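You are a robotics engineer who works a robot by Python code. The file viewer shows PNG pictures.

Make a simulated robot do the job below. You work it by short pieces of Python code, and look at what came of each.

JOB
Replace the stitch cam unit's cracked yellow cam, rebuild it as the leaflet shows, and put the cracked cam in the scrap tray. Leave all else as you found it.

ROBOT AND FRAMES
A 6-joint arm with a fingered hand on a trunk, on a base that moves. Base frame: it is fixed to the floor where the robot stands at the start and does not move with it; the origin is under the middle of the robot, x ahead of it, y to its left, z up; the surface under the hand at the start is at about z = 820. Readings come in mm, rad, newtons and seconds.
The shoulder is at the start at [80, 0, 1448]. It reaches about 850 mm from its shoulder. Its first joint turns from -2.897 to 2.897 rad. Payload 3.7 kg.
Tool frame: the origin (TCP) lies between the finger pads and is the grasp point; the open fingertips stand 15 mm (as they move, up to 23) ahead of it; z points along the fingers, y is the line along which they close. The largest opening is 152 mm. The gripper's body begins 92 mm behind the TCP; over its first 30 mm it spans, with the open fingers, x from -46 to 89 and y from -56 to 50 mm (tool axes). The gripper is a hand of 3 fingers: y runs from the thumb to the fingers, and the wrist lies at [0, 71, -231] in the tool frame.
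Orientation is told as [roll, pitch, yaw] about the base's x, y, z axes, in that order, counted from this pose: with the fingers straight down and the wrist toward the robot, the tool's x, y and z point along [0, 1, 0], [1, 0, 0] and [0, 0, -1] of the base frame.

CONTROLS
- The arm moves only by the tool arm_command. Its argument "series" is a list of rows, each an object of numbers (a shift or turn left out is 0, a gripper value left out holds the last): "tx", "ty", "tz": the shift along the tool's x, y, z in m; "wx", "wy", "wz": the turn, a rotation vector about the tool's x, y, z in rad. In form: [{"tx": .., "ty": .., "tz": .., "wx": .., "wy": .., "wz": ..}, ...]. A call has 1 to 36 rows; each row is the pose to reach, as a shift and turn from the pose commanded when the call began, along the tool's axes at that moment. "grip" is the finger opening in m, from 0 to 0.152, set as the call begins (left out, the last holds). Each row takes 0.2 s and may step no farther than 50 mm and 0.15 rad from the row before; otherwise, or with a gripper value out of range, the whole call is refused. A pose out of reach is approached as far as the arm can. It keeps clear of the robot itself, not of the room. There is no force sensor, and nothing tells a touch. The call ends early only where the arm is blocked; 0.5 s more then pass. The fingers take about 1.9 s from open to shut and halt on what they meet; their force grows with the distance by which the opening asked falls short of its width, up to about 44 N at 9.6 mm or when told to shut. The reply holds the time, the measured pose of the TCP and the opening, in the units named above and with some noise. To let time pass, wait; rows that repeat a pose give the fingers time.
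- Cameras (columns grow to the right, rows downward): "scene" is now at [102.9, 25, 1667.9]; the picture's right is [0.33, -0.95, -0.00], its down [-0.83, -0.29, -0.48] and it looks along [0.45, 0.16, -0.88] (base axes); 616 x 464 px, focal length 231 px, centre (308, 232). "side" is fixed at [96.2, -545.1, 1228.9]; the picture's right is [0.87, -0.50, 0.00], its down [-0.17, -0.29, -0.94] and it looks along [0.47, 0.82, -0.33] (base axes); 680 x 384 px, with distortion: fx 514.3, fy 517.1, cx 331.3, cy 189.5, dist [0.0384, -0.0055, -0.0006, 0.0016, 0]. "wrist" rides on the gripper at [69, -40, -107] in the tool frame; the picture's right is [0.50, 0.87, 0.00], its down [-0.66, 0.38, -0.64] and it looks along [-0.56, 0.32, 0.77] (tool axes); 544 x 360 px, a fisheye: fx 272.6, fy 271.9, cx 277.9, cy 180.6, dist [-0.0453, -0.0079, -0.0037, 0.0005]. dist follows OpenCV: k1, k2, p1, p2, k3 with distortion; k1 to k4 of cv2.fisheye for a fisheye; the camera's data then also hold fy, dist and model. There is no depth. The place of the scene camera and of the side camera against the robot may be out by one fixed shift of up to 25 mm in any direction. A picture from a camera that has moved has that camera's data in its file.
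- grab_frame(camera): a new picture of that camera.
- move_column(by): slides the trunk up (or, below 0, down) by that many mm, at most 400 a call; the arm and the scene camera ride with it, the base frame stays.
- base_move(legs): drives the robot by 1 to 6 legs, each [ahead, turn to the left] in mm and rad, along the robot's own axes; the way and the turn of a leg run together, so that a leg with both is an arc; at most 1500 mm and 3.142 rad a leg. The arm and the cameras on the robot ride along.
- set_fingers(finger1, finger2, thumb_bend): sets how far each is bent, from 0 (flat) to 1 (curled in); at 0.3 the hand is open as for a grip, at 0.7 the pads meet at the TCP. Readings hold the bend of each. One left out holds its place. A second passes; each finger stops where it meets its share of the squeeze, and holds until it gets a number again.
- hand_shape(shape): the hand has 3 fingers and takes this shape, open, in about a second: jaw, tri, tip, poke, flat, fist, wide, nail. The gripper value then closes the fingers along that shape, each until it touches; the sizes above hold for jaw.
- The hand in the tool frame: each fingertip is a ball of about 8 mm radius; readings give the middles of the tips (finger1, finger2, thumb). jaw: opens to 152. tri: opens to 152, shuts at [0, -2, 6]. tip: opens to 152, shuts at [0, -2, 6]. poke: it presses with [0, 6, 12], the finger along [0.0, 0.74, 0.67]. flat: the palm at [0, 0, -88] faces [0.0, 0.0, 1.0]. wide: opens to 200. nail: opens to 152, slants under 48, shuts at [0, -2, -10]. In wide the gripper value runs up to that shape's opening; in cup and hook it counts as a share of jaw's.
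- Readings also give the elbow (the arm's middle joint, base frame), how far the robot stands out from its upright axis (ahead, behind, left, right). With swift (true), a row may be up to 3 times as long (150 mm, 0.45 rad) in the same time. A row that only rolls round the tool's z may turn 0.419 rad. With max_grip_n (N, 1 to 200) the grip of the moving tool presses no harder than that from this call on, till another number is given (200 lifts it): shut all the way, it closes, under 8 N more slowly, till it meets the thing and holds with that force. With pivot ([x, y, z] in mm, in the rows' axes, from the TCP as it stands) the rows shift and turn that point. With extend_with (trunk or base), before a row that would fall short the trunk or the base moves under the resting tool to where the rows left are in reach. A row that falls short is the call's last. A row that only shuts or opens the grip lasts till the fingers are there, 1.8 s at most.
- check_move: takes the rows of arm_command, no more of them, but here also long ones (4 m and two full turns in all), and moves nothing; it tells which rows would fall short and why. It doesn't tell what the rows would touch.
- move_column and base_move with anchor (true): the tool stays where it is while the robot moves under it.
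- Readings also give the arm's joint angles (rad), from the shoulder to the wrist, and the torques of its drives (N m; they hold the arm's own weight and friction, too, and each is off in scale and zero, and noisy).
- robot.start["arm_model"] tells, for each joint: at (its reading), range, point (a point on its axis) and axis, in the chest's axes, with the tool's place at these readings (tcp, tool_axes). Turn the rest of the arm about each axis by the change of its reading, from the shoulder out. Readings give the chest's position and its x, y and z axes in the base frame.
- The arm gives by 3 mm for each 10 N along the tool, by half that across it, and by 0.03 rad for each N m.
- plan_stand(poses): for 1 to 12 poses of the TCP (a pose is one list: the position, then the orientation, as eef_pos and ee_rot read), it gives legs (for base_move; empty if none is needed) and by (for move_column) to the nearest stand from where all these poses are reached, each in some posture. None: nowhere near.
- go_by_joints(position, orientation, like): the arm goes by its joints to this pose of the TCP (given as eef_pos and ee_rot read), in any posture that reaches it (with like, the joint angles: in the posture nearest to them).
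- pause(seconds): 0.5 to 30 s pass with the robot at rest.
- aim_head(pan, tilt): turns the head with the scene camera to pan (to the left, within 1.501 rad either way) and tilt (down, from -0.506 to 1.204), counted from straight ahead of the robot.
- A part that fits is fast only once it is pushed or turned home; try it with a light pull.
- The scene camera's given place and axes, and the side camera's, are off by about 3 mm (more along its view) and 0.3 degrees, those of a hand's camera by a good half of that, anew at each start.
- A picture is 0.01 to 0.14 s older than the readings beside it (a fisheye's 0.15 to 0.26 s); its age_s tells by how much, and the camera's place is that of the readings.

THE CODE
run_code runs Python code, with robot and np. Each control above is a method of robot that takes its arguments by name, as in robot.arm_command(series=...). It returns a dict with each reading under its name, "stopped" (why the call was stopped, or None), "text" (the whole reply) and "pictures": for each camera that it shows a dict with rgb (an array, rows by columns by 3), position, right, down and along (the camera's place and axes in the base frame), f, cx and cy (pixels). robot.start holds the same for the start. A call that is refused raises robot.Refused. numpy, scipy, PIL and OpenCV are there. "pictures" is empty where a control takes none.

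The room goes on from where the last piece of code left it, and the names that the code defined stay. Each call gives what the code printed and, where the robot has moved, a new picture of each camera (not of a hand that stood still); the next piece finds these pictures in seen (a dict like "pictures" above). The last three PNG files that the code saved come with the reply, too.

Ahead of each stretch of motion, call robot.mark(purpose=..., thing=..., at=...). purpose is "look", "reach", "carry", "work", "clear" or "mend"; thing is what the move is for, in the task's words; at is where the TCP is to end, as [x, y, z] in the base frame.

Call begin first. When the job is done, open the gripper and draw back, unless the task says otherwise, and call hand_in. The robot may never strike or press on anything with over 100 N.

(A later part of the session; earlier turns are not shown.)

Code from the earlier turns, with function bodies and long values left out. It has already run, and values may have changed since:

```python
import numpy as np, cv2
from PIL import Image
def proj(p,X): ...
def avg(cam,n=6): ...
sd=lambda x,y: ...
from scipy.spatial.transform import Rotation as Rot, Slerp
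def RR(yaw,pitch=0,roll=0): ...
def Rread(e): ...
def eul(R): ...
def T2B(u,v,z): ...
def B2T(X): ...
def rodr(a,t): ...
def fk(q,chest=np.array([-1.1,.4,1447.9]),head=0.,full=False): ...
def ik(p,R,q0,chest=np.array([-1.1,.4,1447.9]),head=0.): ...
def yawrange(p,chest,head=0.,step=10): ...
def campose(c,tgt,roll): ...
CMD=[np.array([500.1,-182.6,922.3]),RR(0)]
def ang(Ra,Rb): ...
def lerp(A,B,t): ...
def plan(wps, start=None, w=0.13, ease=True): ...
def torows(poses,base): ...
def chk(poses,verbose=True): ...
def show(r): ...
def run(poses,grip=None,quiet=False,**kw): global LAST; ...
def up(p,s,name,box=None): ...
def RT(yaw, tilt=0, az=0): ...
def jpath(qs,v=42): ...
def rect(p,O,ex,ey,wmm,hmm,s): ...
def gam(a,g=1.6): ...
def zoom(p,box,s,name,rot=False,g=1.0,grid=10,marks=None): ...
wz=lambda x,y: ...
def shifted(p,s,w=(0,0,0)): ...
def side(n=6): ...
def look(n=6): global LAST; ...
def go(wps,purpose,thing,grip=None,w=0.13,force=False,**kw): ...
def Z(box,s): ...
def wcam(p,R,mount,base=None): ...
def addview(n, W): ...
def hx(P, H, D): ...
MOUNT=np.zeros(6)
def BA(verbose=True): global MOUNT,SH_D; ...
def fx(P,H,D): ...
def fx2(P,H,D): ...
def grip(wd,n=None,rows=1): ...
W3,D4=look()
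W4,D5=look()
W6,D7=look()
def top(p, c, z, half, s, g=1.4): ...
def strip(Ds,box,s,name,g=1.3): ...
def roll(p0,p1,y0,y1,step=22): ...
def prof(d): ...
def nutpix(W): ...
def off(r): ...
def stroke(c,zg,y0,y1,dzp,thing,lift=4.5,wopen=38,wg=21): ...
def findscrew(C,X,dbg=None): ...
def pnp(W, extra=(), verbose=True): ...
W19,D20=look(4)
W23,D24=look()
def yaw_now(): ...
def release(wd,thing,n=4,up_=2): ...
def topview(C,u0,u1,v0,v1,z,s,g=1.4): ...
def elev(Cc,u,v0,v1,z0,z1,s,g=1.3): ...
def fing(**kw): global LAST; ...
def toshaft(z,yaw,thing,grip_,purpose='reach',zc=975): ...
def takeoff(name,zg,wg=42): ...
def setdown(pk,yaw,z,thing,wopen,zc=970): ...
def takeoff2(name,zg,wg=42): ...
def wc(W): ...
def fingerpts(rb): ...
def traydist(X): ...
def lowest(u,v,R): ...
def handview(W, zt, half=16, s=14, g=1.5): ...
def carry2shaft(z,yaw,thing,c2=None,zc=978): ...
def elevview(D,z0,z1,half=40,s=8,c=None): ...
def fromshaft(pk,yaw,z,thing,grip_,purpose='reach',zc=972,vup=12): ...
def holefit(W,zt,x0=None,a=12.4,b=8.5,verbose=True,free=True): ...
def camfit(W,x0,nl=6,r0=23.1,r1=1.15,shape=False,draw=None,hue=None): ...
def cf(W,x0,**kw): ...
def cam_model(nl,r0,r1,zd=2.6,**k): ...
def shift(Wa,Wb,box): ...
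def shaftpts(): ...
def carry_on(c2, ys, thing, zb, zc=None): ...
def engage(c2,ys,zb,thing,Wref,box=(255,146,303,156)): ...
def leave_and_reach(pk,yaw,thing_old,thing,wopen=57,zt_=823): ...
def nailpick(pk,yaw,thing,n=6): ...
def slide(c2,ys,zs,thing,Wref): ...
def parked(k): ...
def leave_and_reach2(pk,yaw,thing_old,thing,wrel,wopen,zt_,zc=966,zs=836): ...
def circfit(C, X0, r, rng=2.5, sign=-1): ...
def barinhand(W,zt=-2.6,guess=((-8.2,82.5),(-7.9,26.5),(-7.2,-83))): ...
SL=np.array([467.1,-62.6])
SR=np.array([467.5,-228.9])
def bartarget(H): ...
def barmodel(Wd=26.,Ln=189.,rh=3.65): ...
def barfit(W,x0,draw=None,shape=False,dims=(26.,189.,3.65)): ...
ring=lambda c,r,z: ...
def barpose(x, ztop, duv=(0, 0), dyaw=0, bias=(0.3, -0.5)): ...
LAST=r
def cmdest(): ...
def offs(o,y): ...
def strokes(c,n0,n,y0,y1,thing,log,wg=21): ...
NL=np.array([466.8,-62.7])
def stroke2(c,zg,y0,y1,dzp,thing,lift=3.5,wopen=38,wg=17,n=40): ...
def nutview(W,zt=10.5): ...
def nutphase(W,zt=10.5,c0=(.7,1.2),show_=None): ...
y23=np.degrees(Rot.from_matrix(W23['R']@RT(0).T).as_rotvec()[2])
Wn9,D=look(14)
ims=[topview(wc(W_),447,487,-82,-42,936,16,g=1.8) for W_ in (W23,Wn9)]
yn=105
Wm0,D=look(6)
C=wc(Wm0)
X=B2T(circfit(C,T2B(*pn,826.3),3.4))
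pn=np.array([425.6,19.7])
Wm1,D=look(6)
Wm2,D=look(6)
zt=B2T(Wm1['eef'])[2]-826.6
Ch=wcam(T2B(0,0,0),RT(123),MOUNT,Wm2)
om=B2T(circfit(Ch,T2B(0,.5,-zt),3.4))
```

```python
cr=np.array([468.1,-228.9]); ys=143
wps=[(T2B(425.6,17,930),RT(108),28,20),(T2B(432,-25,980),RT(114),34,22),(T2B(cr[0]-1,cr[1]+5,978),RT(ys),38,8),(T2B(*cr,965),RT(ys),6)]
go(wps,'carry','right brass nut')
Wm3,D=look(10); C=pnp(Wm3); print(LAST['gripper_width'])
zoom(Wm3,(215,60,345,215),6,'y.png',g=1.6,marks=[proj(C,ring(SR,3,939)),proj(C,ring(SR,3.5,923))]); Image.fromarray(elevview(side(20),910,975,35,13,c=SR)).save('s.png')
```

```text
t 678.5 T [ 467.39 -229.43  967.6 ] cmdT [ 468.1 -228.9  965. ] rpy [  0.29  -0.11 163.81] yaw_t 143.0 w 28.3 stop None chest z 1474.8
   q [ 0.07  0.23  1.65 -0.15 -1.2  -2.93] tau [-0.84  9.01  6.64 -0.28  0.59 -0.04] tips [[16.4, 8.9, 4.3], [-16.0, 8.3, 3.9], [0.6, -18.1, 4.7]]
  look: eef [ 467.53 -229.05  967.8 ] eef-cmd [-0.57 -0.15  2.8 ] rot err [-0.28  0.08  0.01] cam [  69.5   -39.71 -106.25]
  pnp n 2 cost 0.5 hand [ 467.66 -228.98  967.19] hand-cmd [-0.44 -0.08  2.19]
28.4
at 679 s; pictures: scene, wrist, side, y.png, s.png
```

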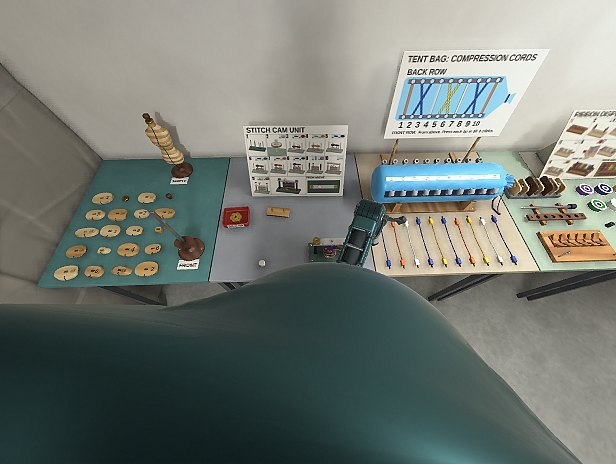

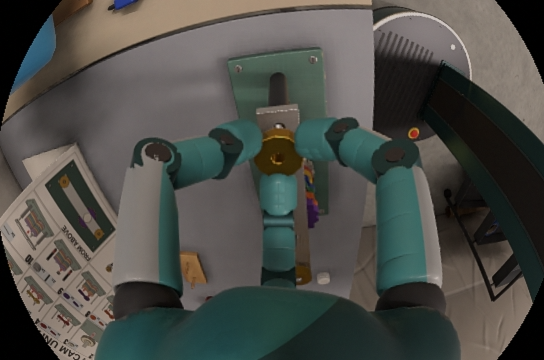

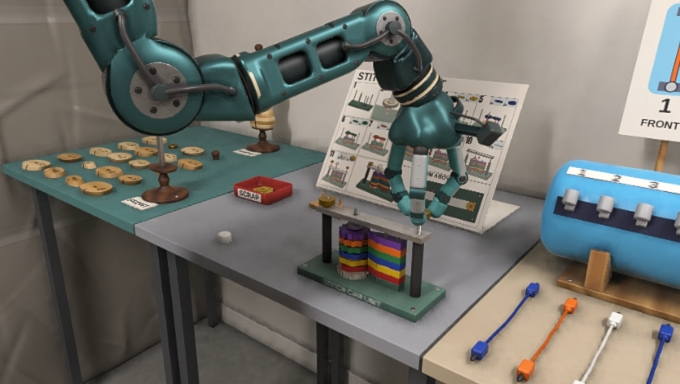

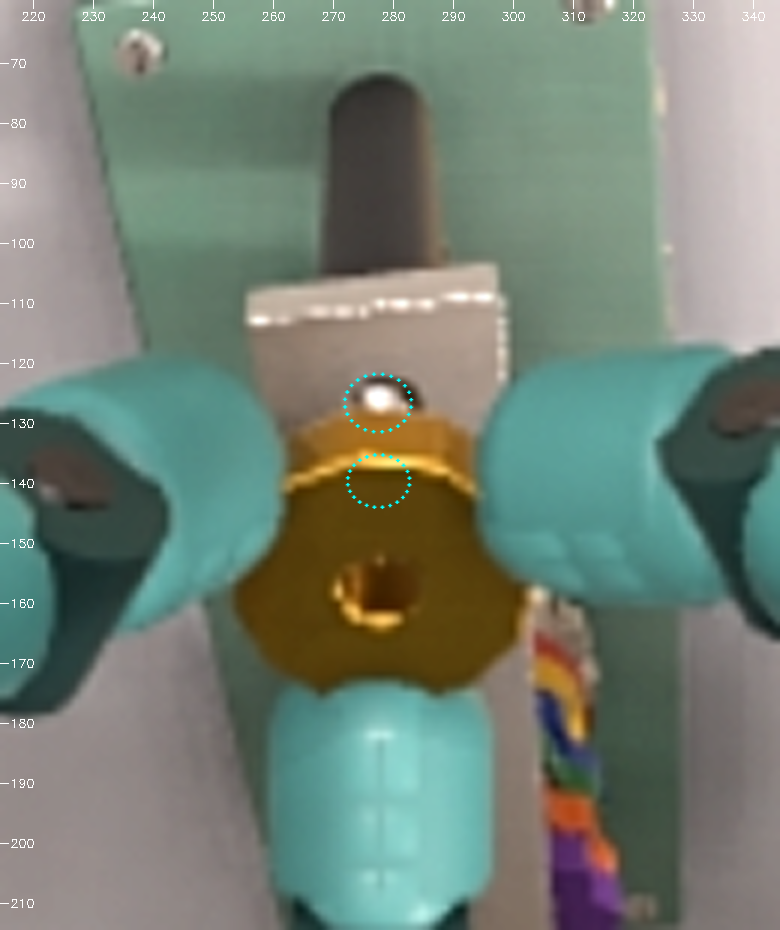

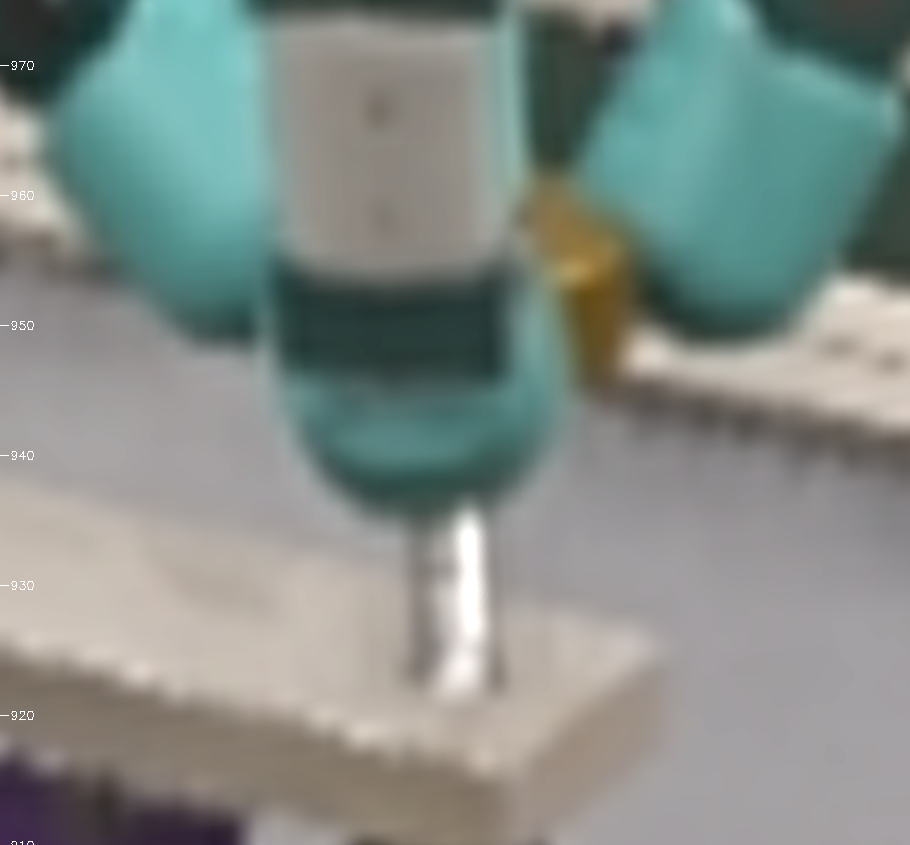

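```python
CMD[0]=CMD[0]+[0,0,.6]
cr=np.array([467.9,-228.4])
robot.mark(purpose='carry',thing='right brass nut',at=T2B(*cr,958.3).tolist())
run([(T2B(*cr,z),RT(ys)) for z in (964,962.4,961,959.7,958.3)])
Wm4,D=look(8); s=shift(Wm3,Wm4,(266,148,290,168)); print(LAST['gripper_width'],LAST['joint torques'],s); Wm5=Wm4
if np.abs(s).max()<.8 and LAST['joint torques'][3]>5:
    go([(T2B(*cr,949),RT(ys),2.5)],'carry','right brass nut')
    Wm5,D=look(10); print(LAST['gripper_width'],LAST['joint torques'],shift(Wm4,Wm5,(250,140,305,176)))
strip([Wm3,Wm4,Wm5],(235,100,325,200),5,'y.png',g=1.7); Image.fromarray(elevview(side(20),910,975,35,10,c=SR)).save('s.png')
```

```text
t 680.5 T [ 467.29 -228.    960.9 ] cmdT [ 467.9 -228.4  958.3] rpy [  0.29   0.   163.81] yaw_t 143.0 w 28.5 stop None chest z 1474.9
   q [ 0.07  0.23  1.63 -0.15 -1.18 -2.92] tau [-0.17  8.78  5.93 -0.27  0.31 -0.09] tips [[16.4, 8.9, 4.3], [-16.0, 8.3, 3.9], [0.0, -19.6, 3.7]]
  look: eef [ 467.29 -228.    961.  ] eef-cmd [-0.61  0.4   2.7 ] rot err [-0.28  0.08  0.01] cam [  68.87  -40.46 -107.16]
28.1 [-0.26, 8.08, 0.82, 5.87, -0.32, 0.29, -0.1] [0.12 0.46]
t 682.5 T [ 467.89 -228.12  949.5 ] cmdT [ 467.9 -228.4  949. ] rpy [  0.17   0.   163.81] yaw_t 143.0 w 28.1 stop None chest z 1474.8
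   q [ 0.07  0.22  1.6  -0.15 -1.14 -2.92] tau [ 0.66  9.05  6.53 -0.94  0.4  -0.35] tips [[16.4, 8.9, 4.3], [-16.0, 8.3, 3.9], [0.0, -19.6, 3.7]]
  look: eef [ 467.79 -228.08  949.3 ] eef-cmd [-0.11  0.32  0.3 ] rot err [-0.17  0.05  0.01] cam [  69.39  -40.78 -107.19]
28.9 [0.96, 9.45, 0.64, 6.72, -0.85, 0.49, -0.33] [-0.02  0.03]
at 683 s; pictures: scene, wrist, side, y.png, s.png
```

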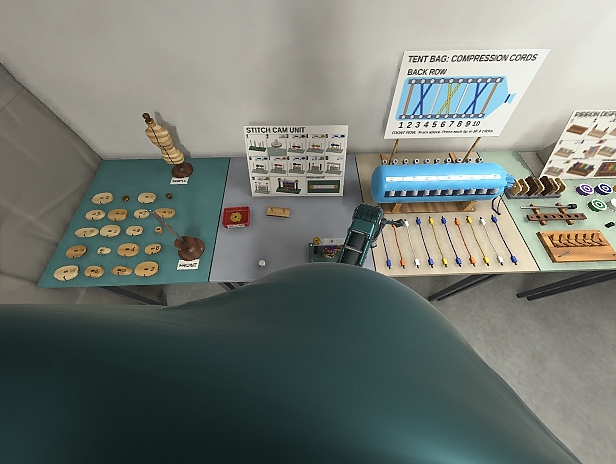

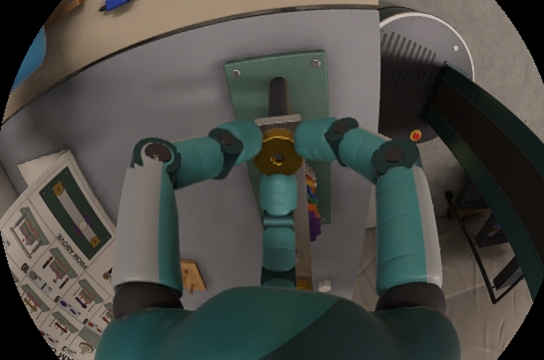

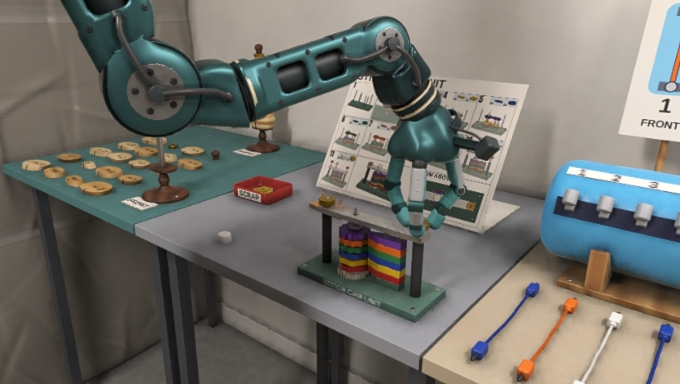

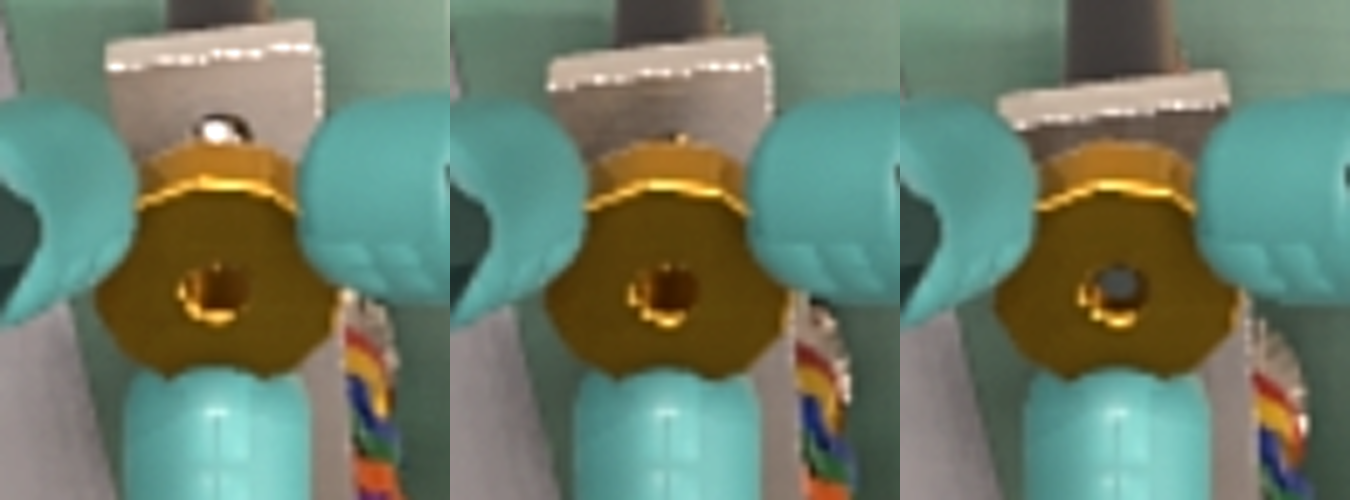

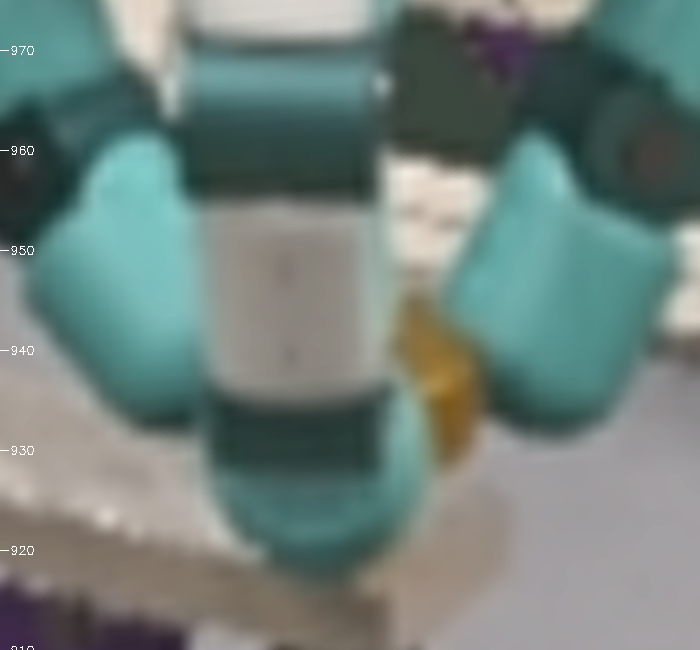

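```python
NRc=np.array([467.3,-229.0]); o=np.array([-.7,-.1]); ysq=np.linspace(143,31,8)[1:]
robot.mark(purpose='work',thing='right brass nut',at=T2B(*(NRc-offs(o,31)),947.4).tolist())
run([(T2B(*(NRc-offs(o,143)),948.0),RT(143))]+[(T2B(*(NRc-offs(o,y)),948.0-.08*(i+1)),RT(y)) for i,y in enumerate(ysq)])
logR=[avg('wrist',2)]; nR=1
assert off(LAST)<3.5
nR=strokes(NRc,nR,5,143,31,'right brass nut',logR)
W,D=look(8); strip(logR[:-1]+[W],(253,130,303,185),5,'y.png',g=1.7); Image.fromarray(elevview(side(20),910,975,35,10,c=SR)).save('s.png')
print([nutphase(w)[0] for w in logR])
```

```text
t 685.2 T [ 468.58 -230.52  948.6 ] cmdT [ 467.38 -229.7   947.44] rpy [-0.06  0.4  51.57] yaw_t 30.8 w 29.0 stop None chest z 1474.8
   q [-0.02  0.6   0.98 -0.59 -2.   -1.02] tau [ 1.44 11.43  4.07 -1.27 -0.73  0.01] tips [[16.4, 8.9, 4.3], [-16.0, 8.3, 3.9], [0.4, -18.2, 4.3]]
t 691.8 T [ 468.27 -227.41  948.4 ] cmdT [ 467.3  -229.    948.22] rpy [-0.34  0.46 51.85] yaw_t 31.1 w 25.0 stop None chest z 1474.1
   q [-0.02  0.59  0.99 -0.59 -2.   -1.02] tau [ 1.41 14.87  6.35 -1.6  -0.46  0.07] tips [[15.5, 9.0, 5.2], [-16.2, 9.4, 4.1], [0.1, -17.9, 5.1]]
t 698.9 T [ 466.14 -228.2   948.  ] cmdT [ 467.3  -229.    948.02] rpy [-0.17  0.34 51.51] yaw_t 30.7 w 25.1 stop None chest z 1475.0
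   q [-0.02  0.59  1.   -0.58 -2.   -1.02] tau [ 0.95 13.33  5.59 -1.15 -0.42  0.03] tips [[14.7, 8.1, 3.7], [-17.3, 9.8, 5.4], [0.7, -17.4, 5.3]]
t 705.8 T [ 467.34 -228.44  949.1 ] cmdT [ 467.3  -229.    947.83] rpy [-0.4  0.4 51.8] yaw_t 31.0 w 24.5 stop None chest z 1474.9
   q [-0.02  0.59  0.99 -0.59 -2.   -1.02] tau [ 1.63 14.61  5.86 -1.49 -0.17  0.27] tips [[14.7, 9.1, 5.0], [-15.8, 8.7, 4.8], [0.1, -18.1, 4.8]]
t 712.3 T [ 465.72 -228.47  947.7 ] cmdT [ 467.3  -229.    947.63] rpy [-0.23  0.23 51.74] yaw_t 30.9 w 25.1 stop None chest z 1474.8
   q [-0.02  0.59  0.99 -0.58 -2.   -1.02] tau [ 0.43 14.97  6.46 -1.    0.02  0.17] tips [[15.1, 8.8, 4.2], [-16.9, 10.2, 4.7], [0.1, -16.7, 5.5]]
t 719.0 T [ 467.67 -228.14  948.4 ] cmdT [ 467.3  -229.    947.44] rpy [-0.06  0.23 51.85] yaw_t 31.1 w 25.4 stop None chest z 1473.9
   q [-0.02  0.6   0.98 -0.58 -2.   -1.02] tau [ 1.31 13.24  5.56 -2.05 -0.63  0.25] tips [[15.4, 8.7, 5.1], [-15.2, 9.0, 4.9], [-0.1, -18.7, 5.3]]
  look: eef [ 467.7  -228.05  948.4 ] eef-cmd [0.4  0.95 0.96] rot err [-0.47  0.15 -0.06] cam [  67.83  -40.08 -106.59]
[np.float64(13.5), np.float64(23.0), np.float64(6.5), np.float64(12.5), np.float64(24.0), np.float64(2.0)]
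at 719 s; pictures: scene, wrist, side, y.png, s.png
```

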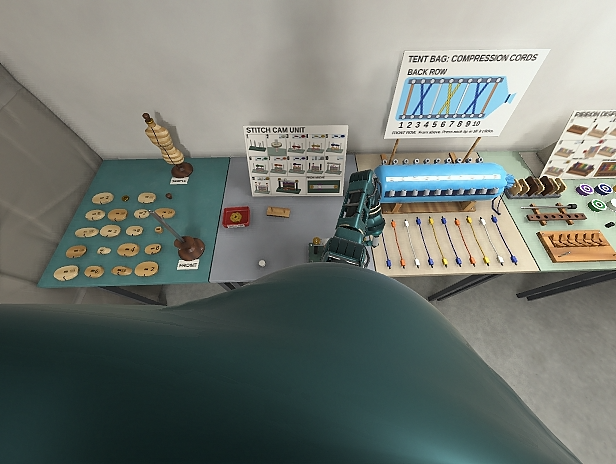

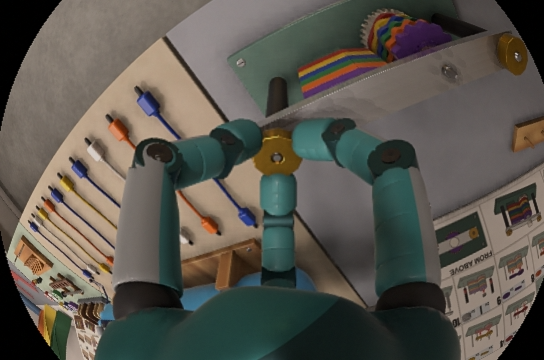

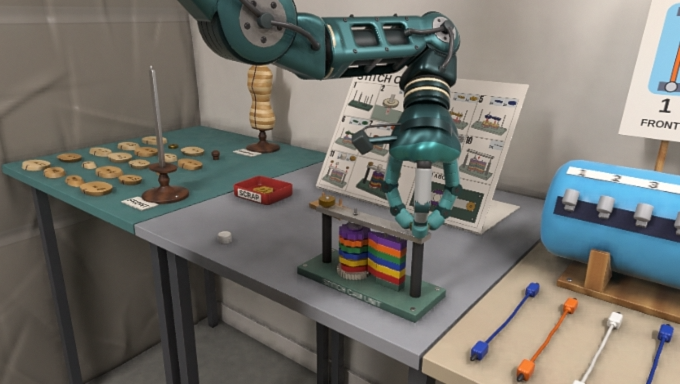

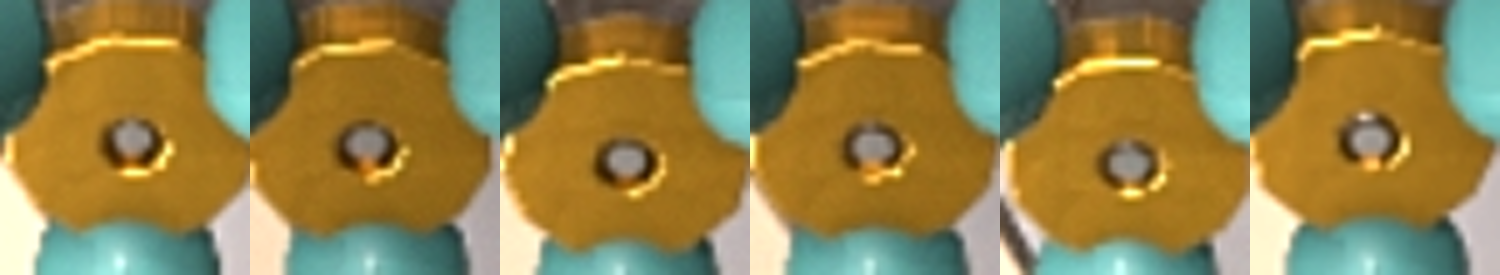

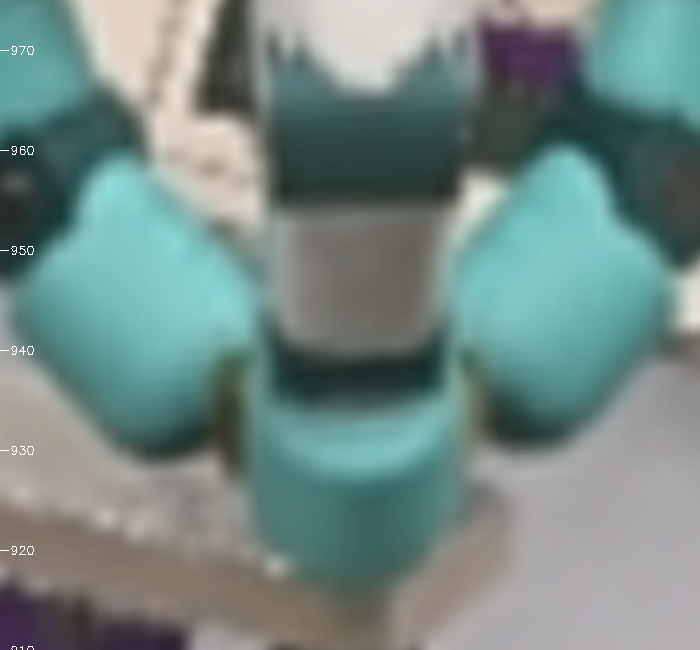

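```python
print(nR,NRc,logR[-2:] if logR else None)
print(CMD)
print(yaw_now())
```

```text
6 [ 467.3 -229. ] [{'position': array([ 439. ,  -35.7, 1053.8]), 'right': array([ 0.15,  0.99, -0.01]), 'down': array([ 0.76, -0.11,  0.65]), 'along': array([ 0.64, -0.1 , -0.76]), 'f': 272.6, 'cx': 277.9, 'cy': 180.6, 'fy': 271.9, 'dist': array([-0.05, -0.01, -0.  ,  0.  ]), 'model': 'fisheye', 'age_s': 0.251, 'rgb': array([[[1, 1, 0],
        [0, 0, 0],
        [0, 0, 0],
        ...,
        [0, 1, 0],
        [0, 0, 0],
        [1, 0, 0]],

       [[0, 1, 0],
        [1, 2, 1],
        [1, 1, 1],
        ...,
        [1, 0, 0],
        [2, 1, 1],
        [2, 1, 1]],

       [[0, 1, 0],
        [0, 1, 0],
        [1, 2, 1],
        ...,
        [1, 0, 0],
        [1, 0, 0],
        [0, 0, 0]],

       ...,

       [[0, 0, 0],
        [0, 0, 0],
        [0, 0, 0],
        ...,
        [0, 0, 0],
        [1, 0, 0],
        [0, 0, 0]],

       [[0, 0, 0],
        [0, 0, 0],
        [0, 0, 0],
        ...,
        [0, 0, 0],
        [0, 0, 0],
        [0, 0, 0]],

       [[0, 0, 0],
        [0, 0, 0],
        [0, 0, 0],
        ...,
        [0, 0, 0],
        [0, 0, 0],
        [2, 0, 0]]], shape=(360, 544, 3), dtype=uint8)}, {'position': array([ 439.2,  -36.1, 1055.7]), 'right': array([ 0.14,  0.99, -0.01]), 'down': array([ 0.76, -0.11,  0.64]), 'along': array([ 0.63, -0.1 , -0.77]), 'f': 272.6, 'cx': 277.9, 'cy': 180.6, 'fy': 271.9, 'dist': array([-0.05, -0.01, -0.  ,  0.  ]), 'model': 'fisheye', 'age_s': 0.234, 'rgb': array([[[0, 0, 0],
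        [2, 1, 1],
        [1, 0, 0],
        ...,
        [1, 3, 2],
        [1, 2, 1],
        [0, 2, 1]],

       [[1, 1, 0],
        [1, 0, 0],
        [1, 0, 0],
        ...,
        [0, 0, 0],
        [0, 0, 0],
        [0, 0, 0]],

       [[1, 1, 0],
        [0, 0, 0],
        [0, 0, 0],
        ...,
        [0, 0, 0],
        [0, 0, 0],
        [0, 0, 0]],

       ...,

       [[0, 1, 1],
        [0, 0, 0],
        [0, 0, 0],
        ...,
        [1, 0, 0],
        [0, 0, 0],
        [0, 0, 0]],

       [[0, 0, 0],
        [0, 1, 0],
        [0, 0, 0],
        ...,
        [1, 0, 0],
        [0, 0, 0],
        [0, 0, 0]],

       [[0, 2, 0],
        [0, 1, 0],
        [0, 0, 0],
        ...,
        [0, 0, 0],
        [1, 1, 1],
        [0, 0, 0]]], shape=(360, 544, 3), dtype=uint8)}]
[array([518.16, -48.13, 947.44]), array([[-0.79,  0.62,  0.  ],
       [ 0.62,  0.79,  0.  ],
       [ 0.  ,  0.  , -1.  ]])]
31.0
at 719 s; pictures: none, as the robot has not moved
```

```python
nR=strokes(NRc,nR,5,143,31,'right brass nut',logR)
for W in logR[-7:]:
    try: print(nutphase(W))
    except Exception as e: print('ph',e)
W,D=look(4)
from PIL import Image
ims=[np.array(nutview(w)) for w in logR[-5:]]
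Image.fromarray(np.hstack(ims)).save('nr.png')
e=elev(D,467.5,-265,-30,900,975,5); 
(e if hasattr(e,'save') else Image.fromarray(e)).save('el.png')
```

```text
t 725.9 T [ 466.07 -229.25  948.6 ] cmdT [ 467.3  -229.    947.24] rpy [-0.23  0.46 51.39] yaw_t 30.6 w 26.5 stop None chest z 1475.3
   q [-0.02  0.59  0.98 -0.58 -2.   -1.01] tau [ 0.01 14.96  6.13 -1.03 -0.06  0.18] tips [[15.2, 9.7, 4.1], [-16.9, 9.9, 5.1], [0.4, -16.8, 3.8]]
t 732.6 T [ 468.01 -228.91  947.4 ] cmdT [ 467.3  -229.    947.05] rpy [-0.34  0.29 51.51] yaw_t 30.7 w 26.8 stop None chest z 1475.2
   q [-0.02  0.59  0.98 -0.58 -2.   -1.01] tau [ 2.19 14.58  5.75 -1.66 -0.46  0.23] tips [[14.6, 8.6, 3.9], [-15.1, 8.9, 4.1], [-0.2, -19.2, 4.6]]
t 738.7 T [ 468.51 -226.75  946.6 ] cmdT [ 467.3  -229.    946.86] rpy [-0.17  0.57 51.91] yaw_t 31.1 w 26.0 stop None chest z 1473.9
   q [-0.02  0.59  0.98 -0.58 -2.   -1.02] tau [ 0.8  15.15  6.5  -1.18  0.15  0.45] tips [[14.0, 8.3, 4.7], [-16.3, 8.9, 5.0], [0.5, -18.5, 4.1]]
t 745.5 T [ 468.25 -229.97  946.6 ] cmdT [ 467.3  -229.    946.66] rpy [-0.17  0.06 51.85] yaw_t 31.1 w 25.1 stop None chest z 1474.1
   q [-0.02  0.59  0.99 -0.58 -1.99 -1.01] tau [-1.27 14.83  6.31 -0.2  -0.58 -0.23] tips [[16.4, 8.9, 5.6], [-16.0, 9.0, 4.9], [-0.1, -17.9, 5.7]]
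t 753.2 T [ 466.91 -226.46  946.3 ] cmdT [ 467.3  -229.    946.47] rpy [ 0.    0.34 51.91] yaw_t 31.1 w 25.4 stop None chest z 1475.3
   q [-0.02  0.59  0.98 -0.58 -2.   -1.02] tau [ 0.61 14.72  6.   -1.01 -0.2   0.25] tips [[15.4, 8.4, 5.3], [-16.0, 9.2, 5.1], [-0.7, -18.3, 5.1]]
(np.float64(24.0), 55, np.float64(0.42), array([ 1.27,  4.01, 12.65]))
(np.float64(2.0), 55, np.float64(0.37), array([ 0.5 ,  0.58, 12.56]))
(np.float64(9.0), 52, np.float64(0.73), array([ 0.2 ,  2.83, 12.61]))
(np.float64(17.0), 54, np.float64(0.43), array([ 1.36,  1.17, 12.82]))
(np.float64(25.5), 56, np.float64(0.49), array([ 1.75,  2.91, 12.63]))
(np.float64(6.5), 57, np.float64(0.41), array([-0.21,  1.55, 12.59]))
(np.float64(18.5), 56, np.float64(0.83), array([ 1.68,  2.41, 12.72]))
  look: eef [ 466.88 -226.56  946.4 ] eef-cmd [-0.42  2.44 -0.07] rot err [-0.15  0.27  0.11] cam [  66.85  -39.68 -106.27]
at 754 s; pictures: scene, wrist, side, nr.png, el.png
```

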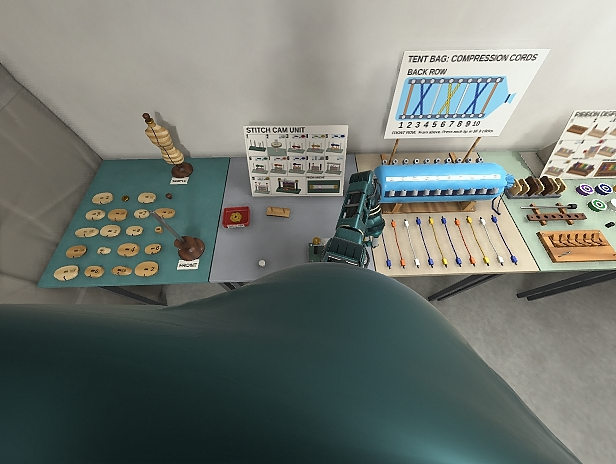

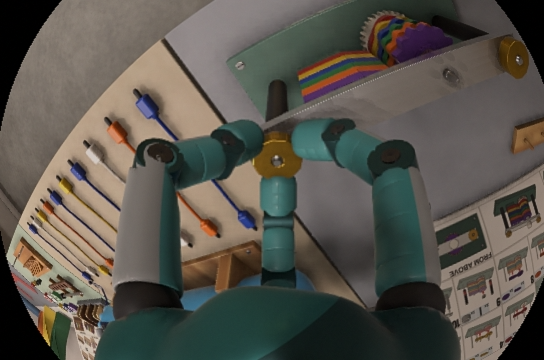

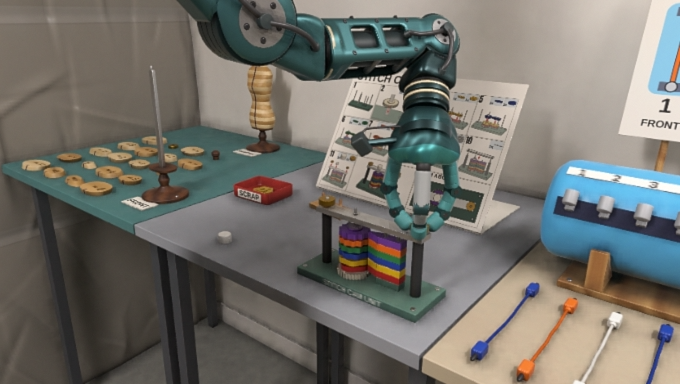

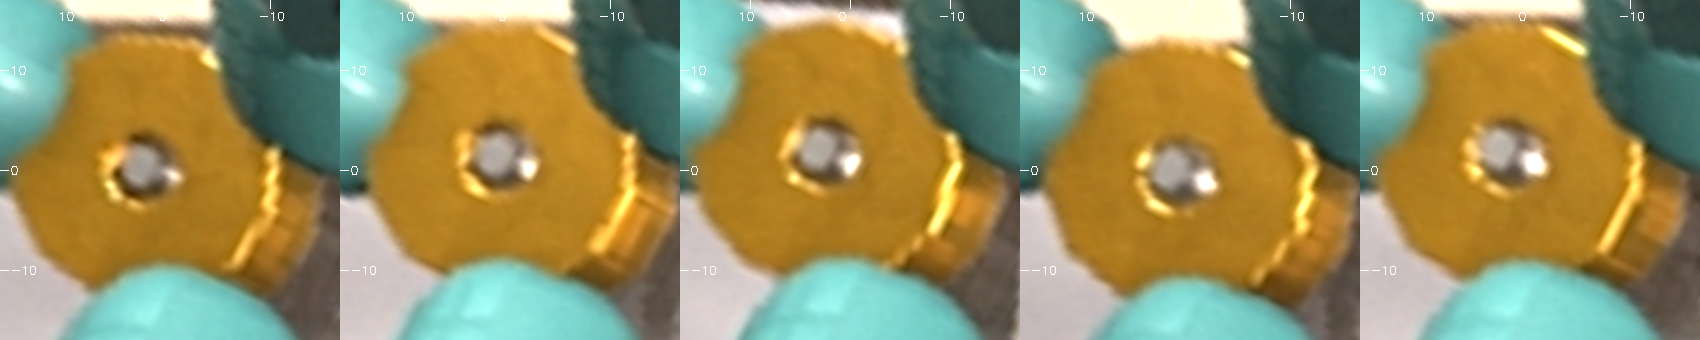

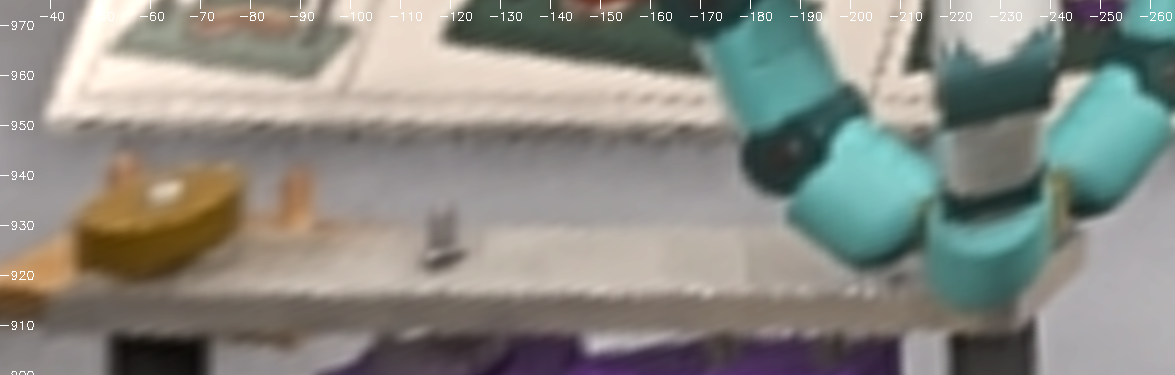

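```python
nR=strokes(NRc,nR,2,143,31,'right brass nut',logR)
for W in logR[-3:]:
    print(nutphase(W))
W,D=look(4); print(nutphase(W))
ims=[np.array(nutview(w)) for w in logR[-3:]+[W]]
Image.fromarray(np.hstack(ims)).save('nr.png')
Image.fromarray(np.hstack([np.array(nutview(w)) for w in (W3,W4,W6)])).save('nr0.png')
```

```text
t 760.0 T [ 466.66 -228.83  946.5 ] cmdT [ 467.3  -229.    946.27] rpy [ 0.11  0.11 51.74] yaw_t 30.9 w 21.6 stop None chest z 1474.7
   q [-0.01  0.59  0.99 -0.58 -2.   -1.02] tau [ 1.05 13.14  4.96 -1.15 -0.27  0.14] tips [[16.4, 9.2, 5.4], [-17.0, 10.3, 6.2], [-0.4, -17.6, 5.9]]
t 766.7 T [ 468.42 -227.57  947.3 ] cmdT [ 467.3  -229.    946.08] rpy [-0.34  0.29 51.57] yaw_t 30.8 w 25.5 stop None chest z 1476.2
   q [-0.02  0.59  0.98 -0.58 -1.99 -1.01] tau [ 2.06 13.92  5.61 -2.54 -0.81  0.27] tips [[15.5, 8.8, 4.4], [-15.5, 9.1, 5.2], [0.2, -19.8, 5.0]]
(np.float64(18.5), 56, np.float64(0.83), array([ 1.68,  2.41, 12.72]))
(np.float64(7.5), 60, np.float64(0.68), array([ 0.47,  2.43, 12.58]))
(np.float64(13.0), 51, np.float64(0.21), array([ 1.07,  0.6 , 12.59]))
  look: eef [ 468.38 -227.66  947.3 ] eef-cmd [1.08 1.34 1.22] rot err [-0.44 -0.09 -0.23] cam [  68.69  -40.74 -105.91]
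(np.float64(12.5), 53, np.float64(0.19), array([ 0.99,  0.5 , 12.59]))
at 767 s; pictures: scene, wrist, side, nr.png, nr0.png
```

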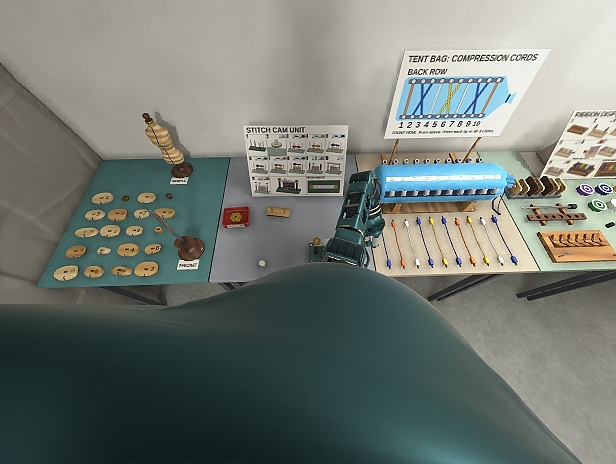

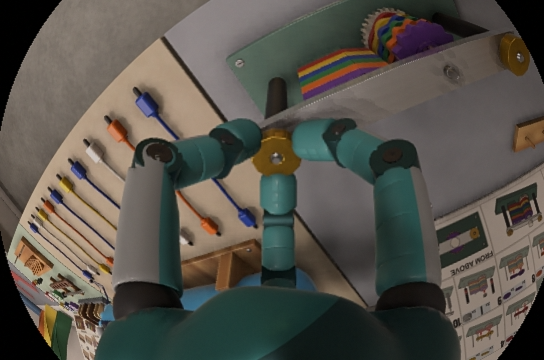

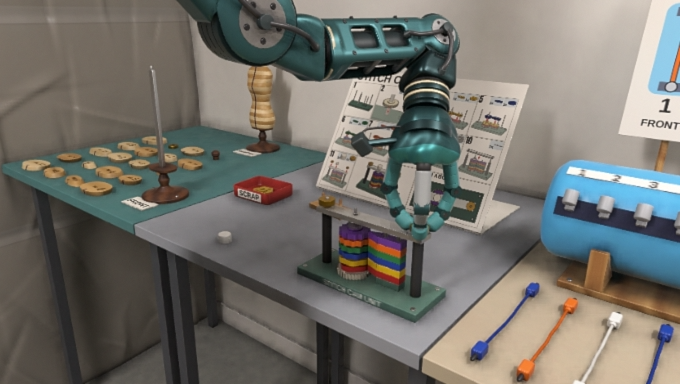

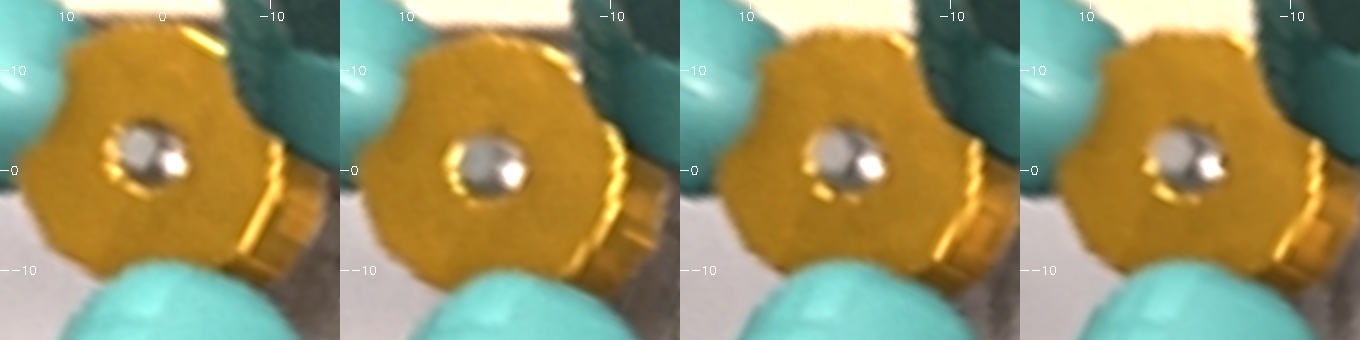

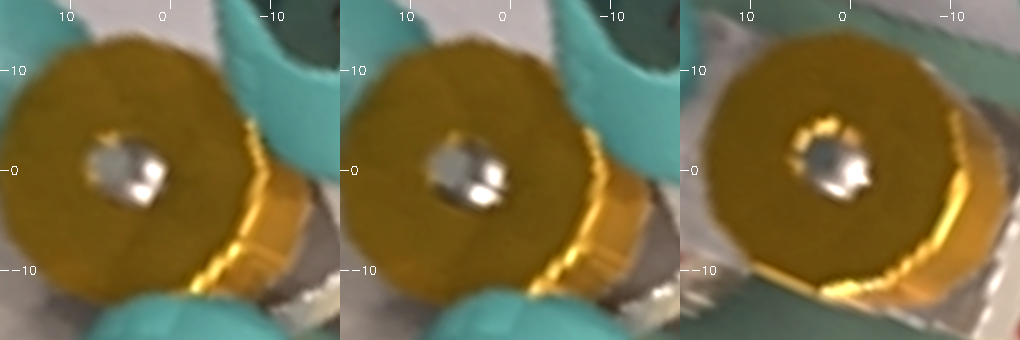

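```python
Wa,Wb=stroke2(NRc,946.4,143,31,-.2,'right brass nut'); nR+=1
print(nutphase(Wa),nutphase(Wb))
Image.fromarray(np.hstack([np.array(nutview(w)) for w in (W,Wa,Wb,W3,W6)])).save('nr.png')
RA1,RB1=Wa,Wb
```

```text
t 774.0 T [ 466.1 -226.9  945.9] cmdT [ 467.3 -229.   946.2] rpy [ 0.06  0.11 52.31] yaw_t 31.5 w 24.9 stop None chest z 1473.4
   q [-0.02  0.59  0.98 -0.58 -1.99 -1.02] tau [ 0.9  14.25  6.34 -1.09  0.12  0.53] tips [[14.0, 8.2, 3.4], [-17.1, 10.0, 5.4], [-0.2, -16.7, 3.5]]
  look: eef [ 466.01 -226.87  946.  ] eef-cmd [-1.29  2.13 -0.2 ] rot err [0.1  0.22 0.63] cam [  69.17  -40.64 -106.48]
   tau [0.81, 14.71, 0.71, 6.59, -1.31, -0.05, 0.56]
(np.float64(21.0), 27, np.float64(0.16), array([ 2.28,  2.97, 12.51])) (np.float64(29.0), 50, np.float64(0.63), array([ 2.2 ,  3.53, 12.53]))
at 775 s; pictures: scene, wrist, side, nr.png
```

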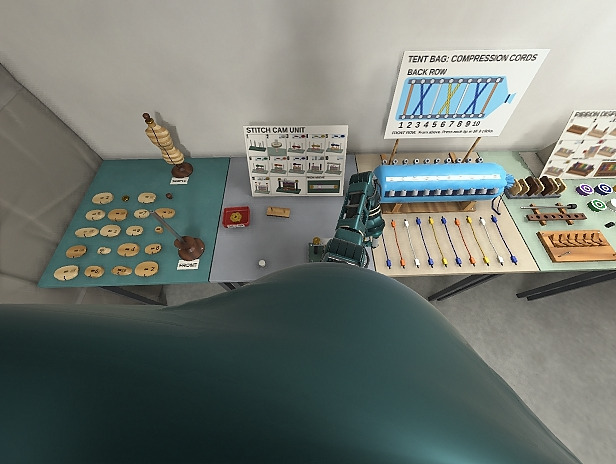

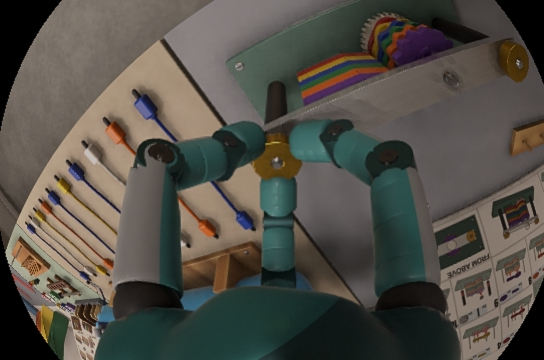

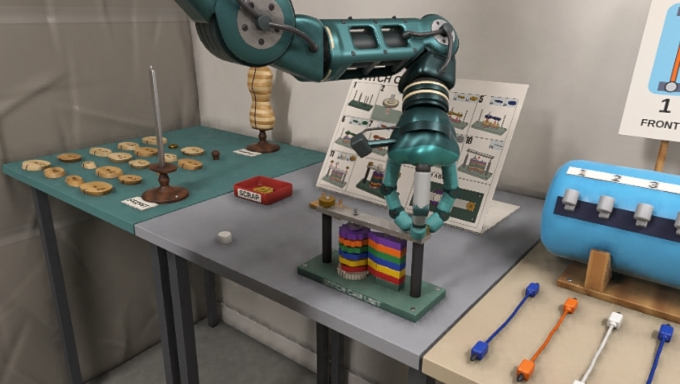

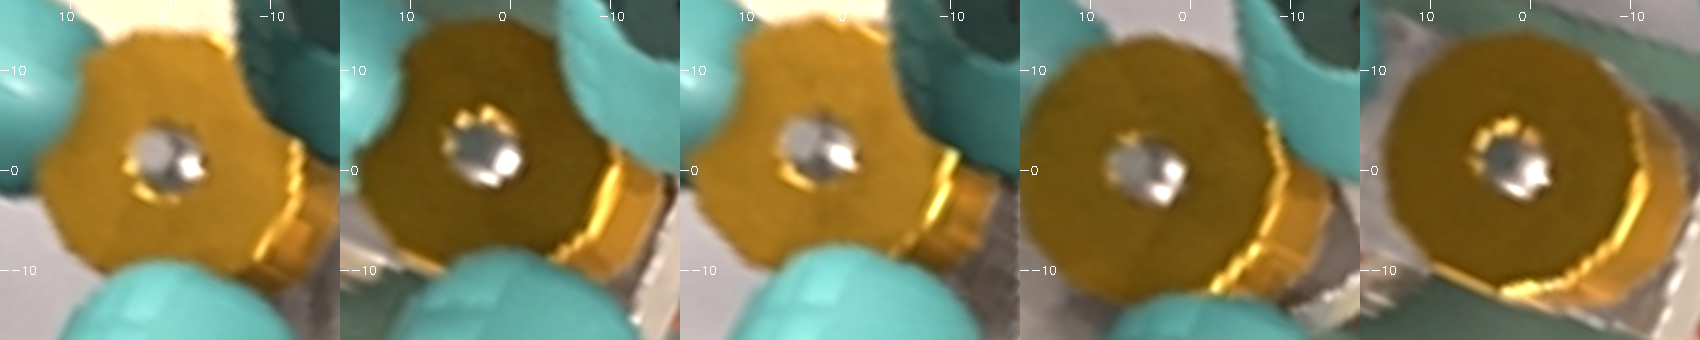

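```python
Wa,Wb=stroke2(NRc,946.1,106,61,-.05,'right brass nut',n=200,wg=15)
print(nutphase(Wa),nutphase(Wb))
Image.fromarray(np.hstack([np.array(nutview(w)) for w in (RB1,Wa,Wb,W3,W6)])).save('nr.png')
RA2,RB2=Wa,Wb
```

```text
t 779.4 T [ 466.59 -233.51  946.6 ] cmdT [ 467.3  -229.    946.05] rpy [-0.29  0.34 82.39] yaw_t 61.6 w 25.0 stop None chest z 1474.6
   q [-0.05  0.46  1.21 -0.7  -1.76 -1.5 ] tau [-0.27 10.8   5.05 -0.27 -1.28 -0.04] tips [[17.3, 10.6, 5.6], [-13.8, 8.2, 3.5], [-0.2, -13.8, 3.2]]
  look: eef [ 466.59 -233.51  946.6 ] eef-cmd [-0.71 -4.51  0.55] rot err [-0.31 -0.13  0.71] cam [  68.17  -38.08 -105.32]
   tau [-1.33, 10.36, 0.76, 5.32, -0.28, -1.28, -0.05]
(np.float64(13.5), 45, np.float64(0.2), array([ 1.58,  1.2 , 12.83])) (np.float64(26.5), 29, np.float64(0.74), array([-1.73,  3.28, 12.39]))
at 780 s; pictures: scene, wrist, side, nr.png
```

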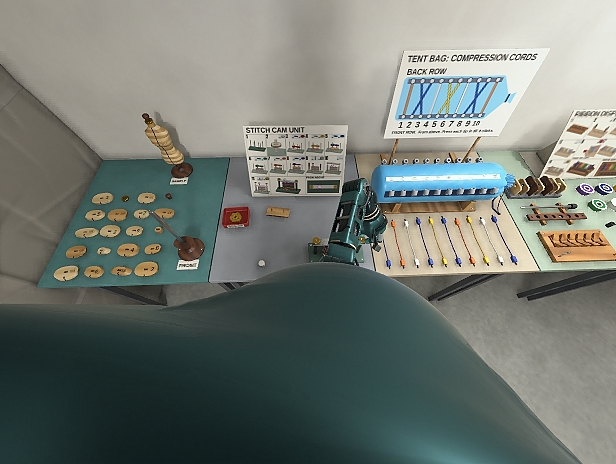

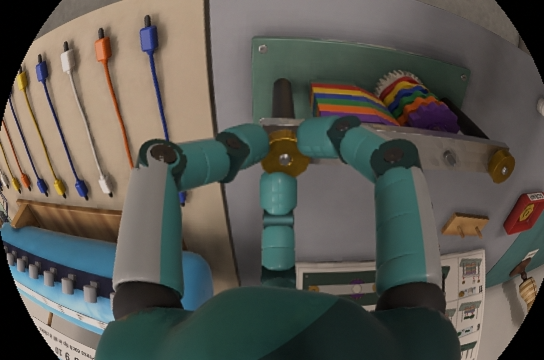

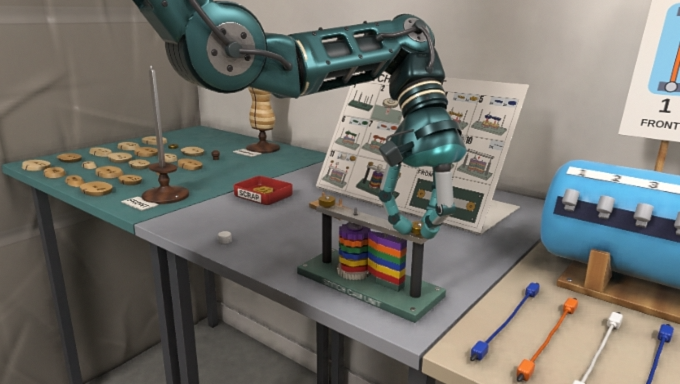

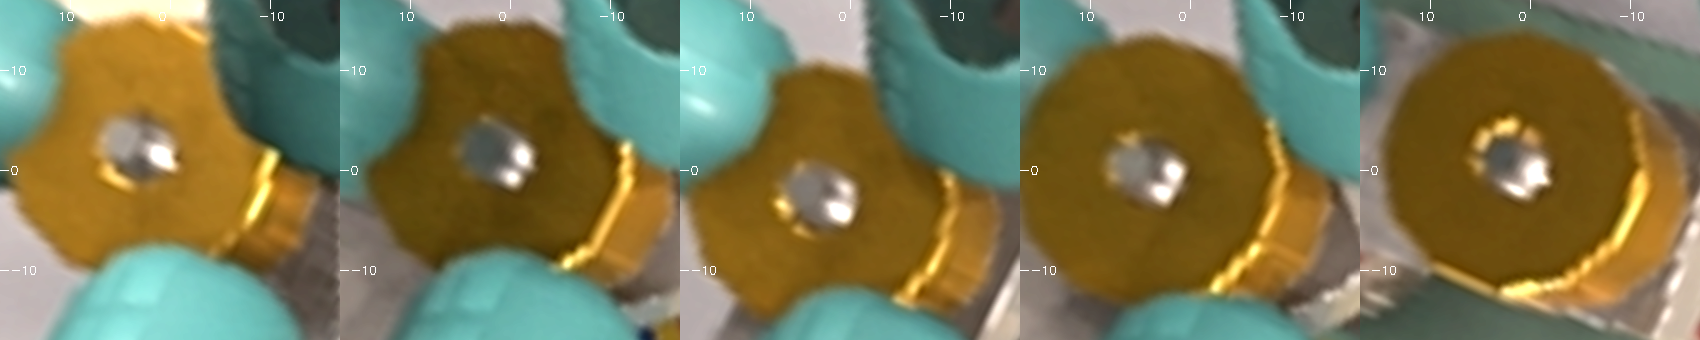

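```python
D=side(10)
def sv(im,n): (im if hasattr(im,'save') else Image.fromarray(im)).save(n)
sv(elev(D,427.3,125,177,800,845,14),'k.png')
sv(handview(W19,7,20,12),'k19.png')
Image.fromarray(W19['rgb'].astype(np.uint8)).resize((1088,720),Image.BICUBIC).save('w19.png')
print(B2T(W19['eef']),W19['width'])
```

```text
[ 468.   -116.59  946.7 ] 22.9
at 780 s; pictures: k.png, k19.png, w19.png
```

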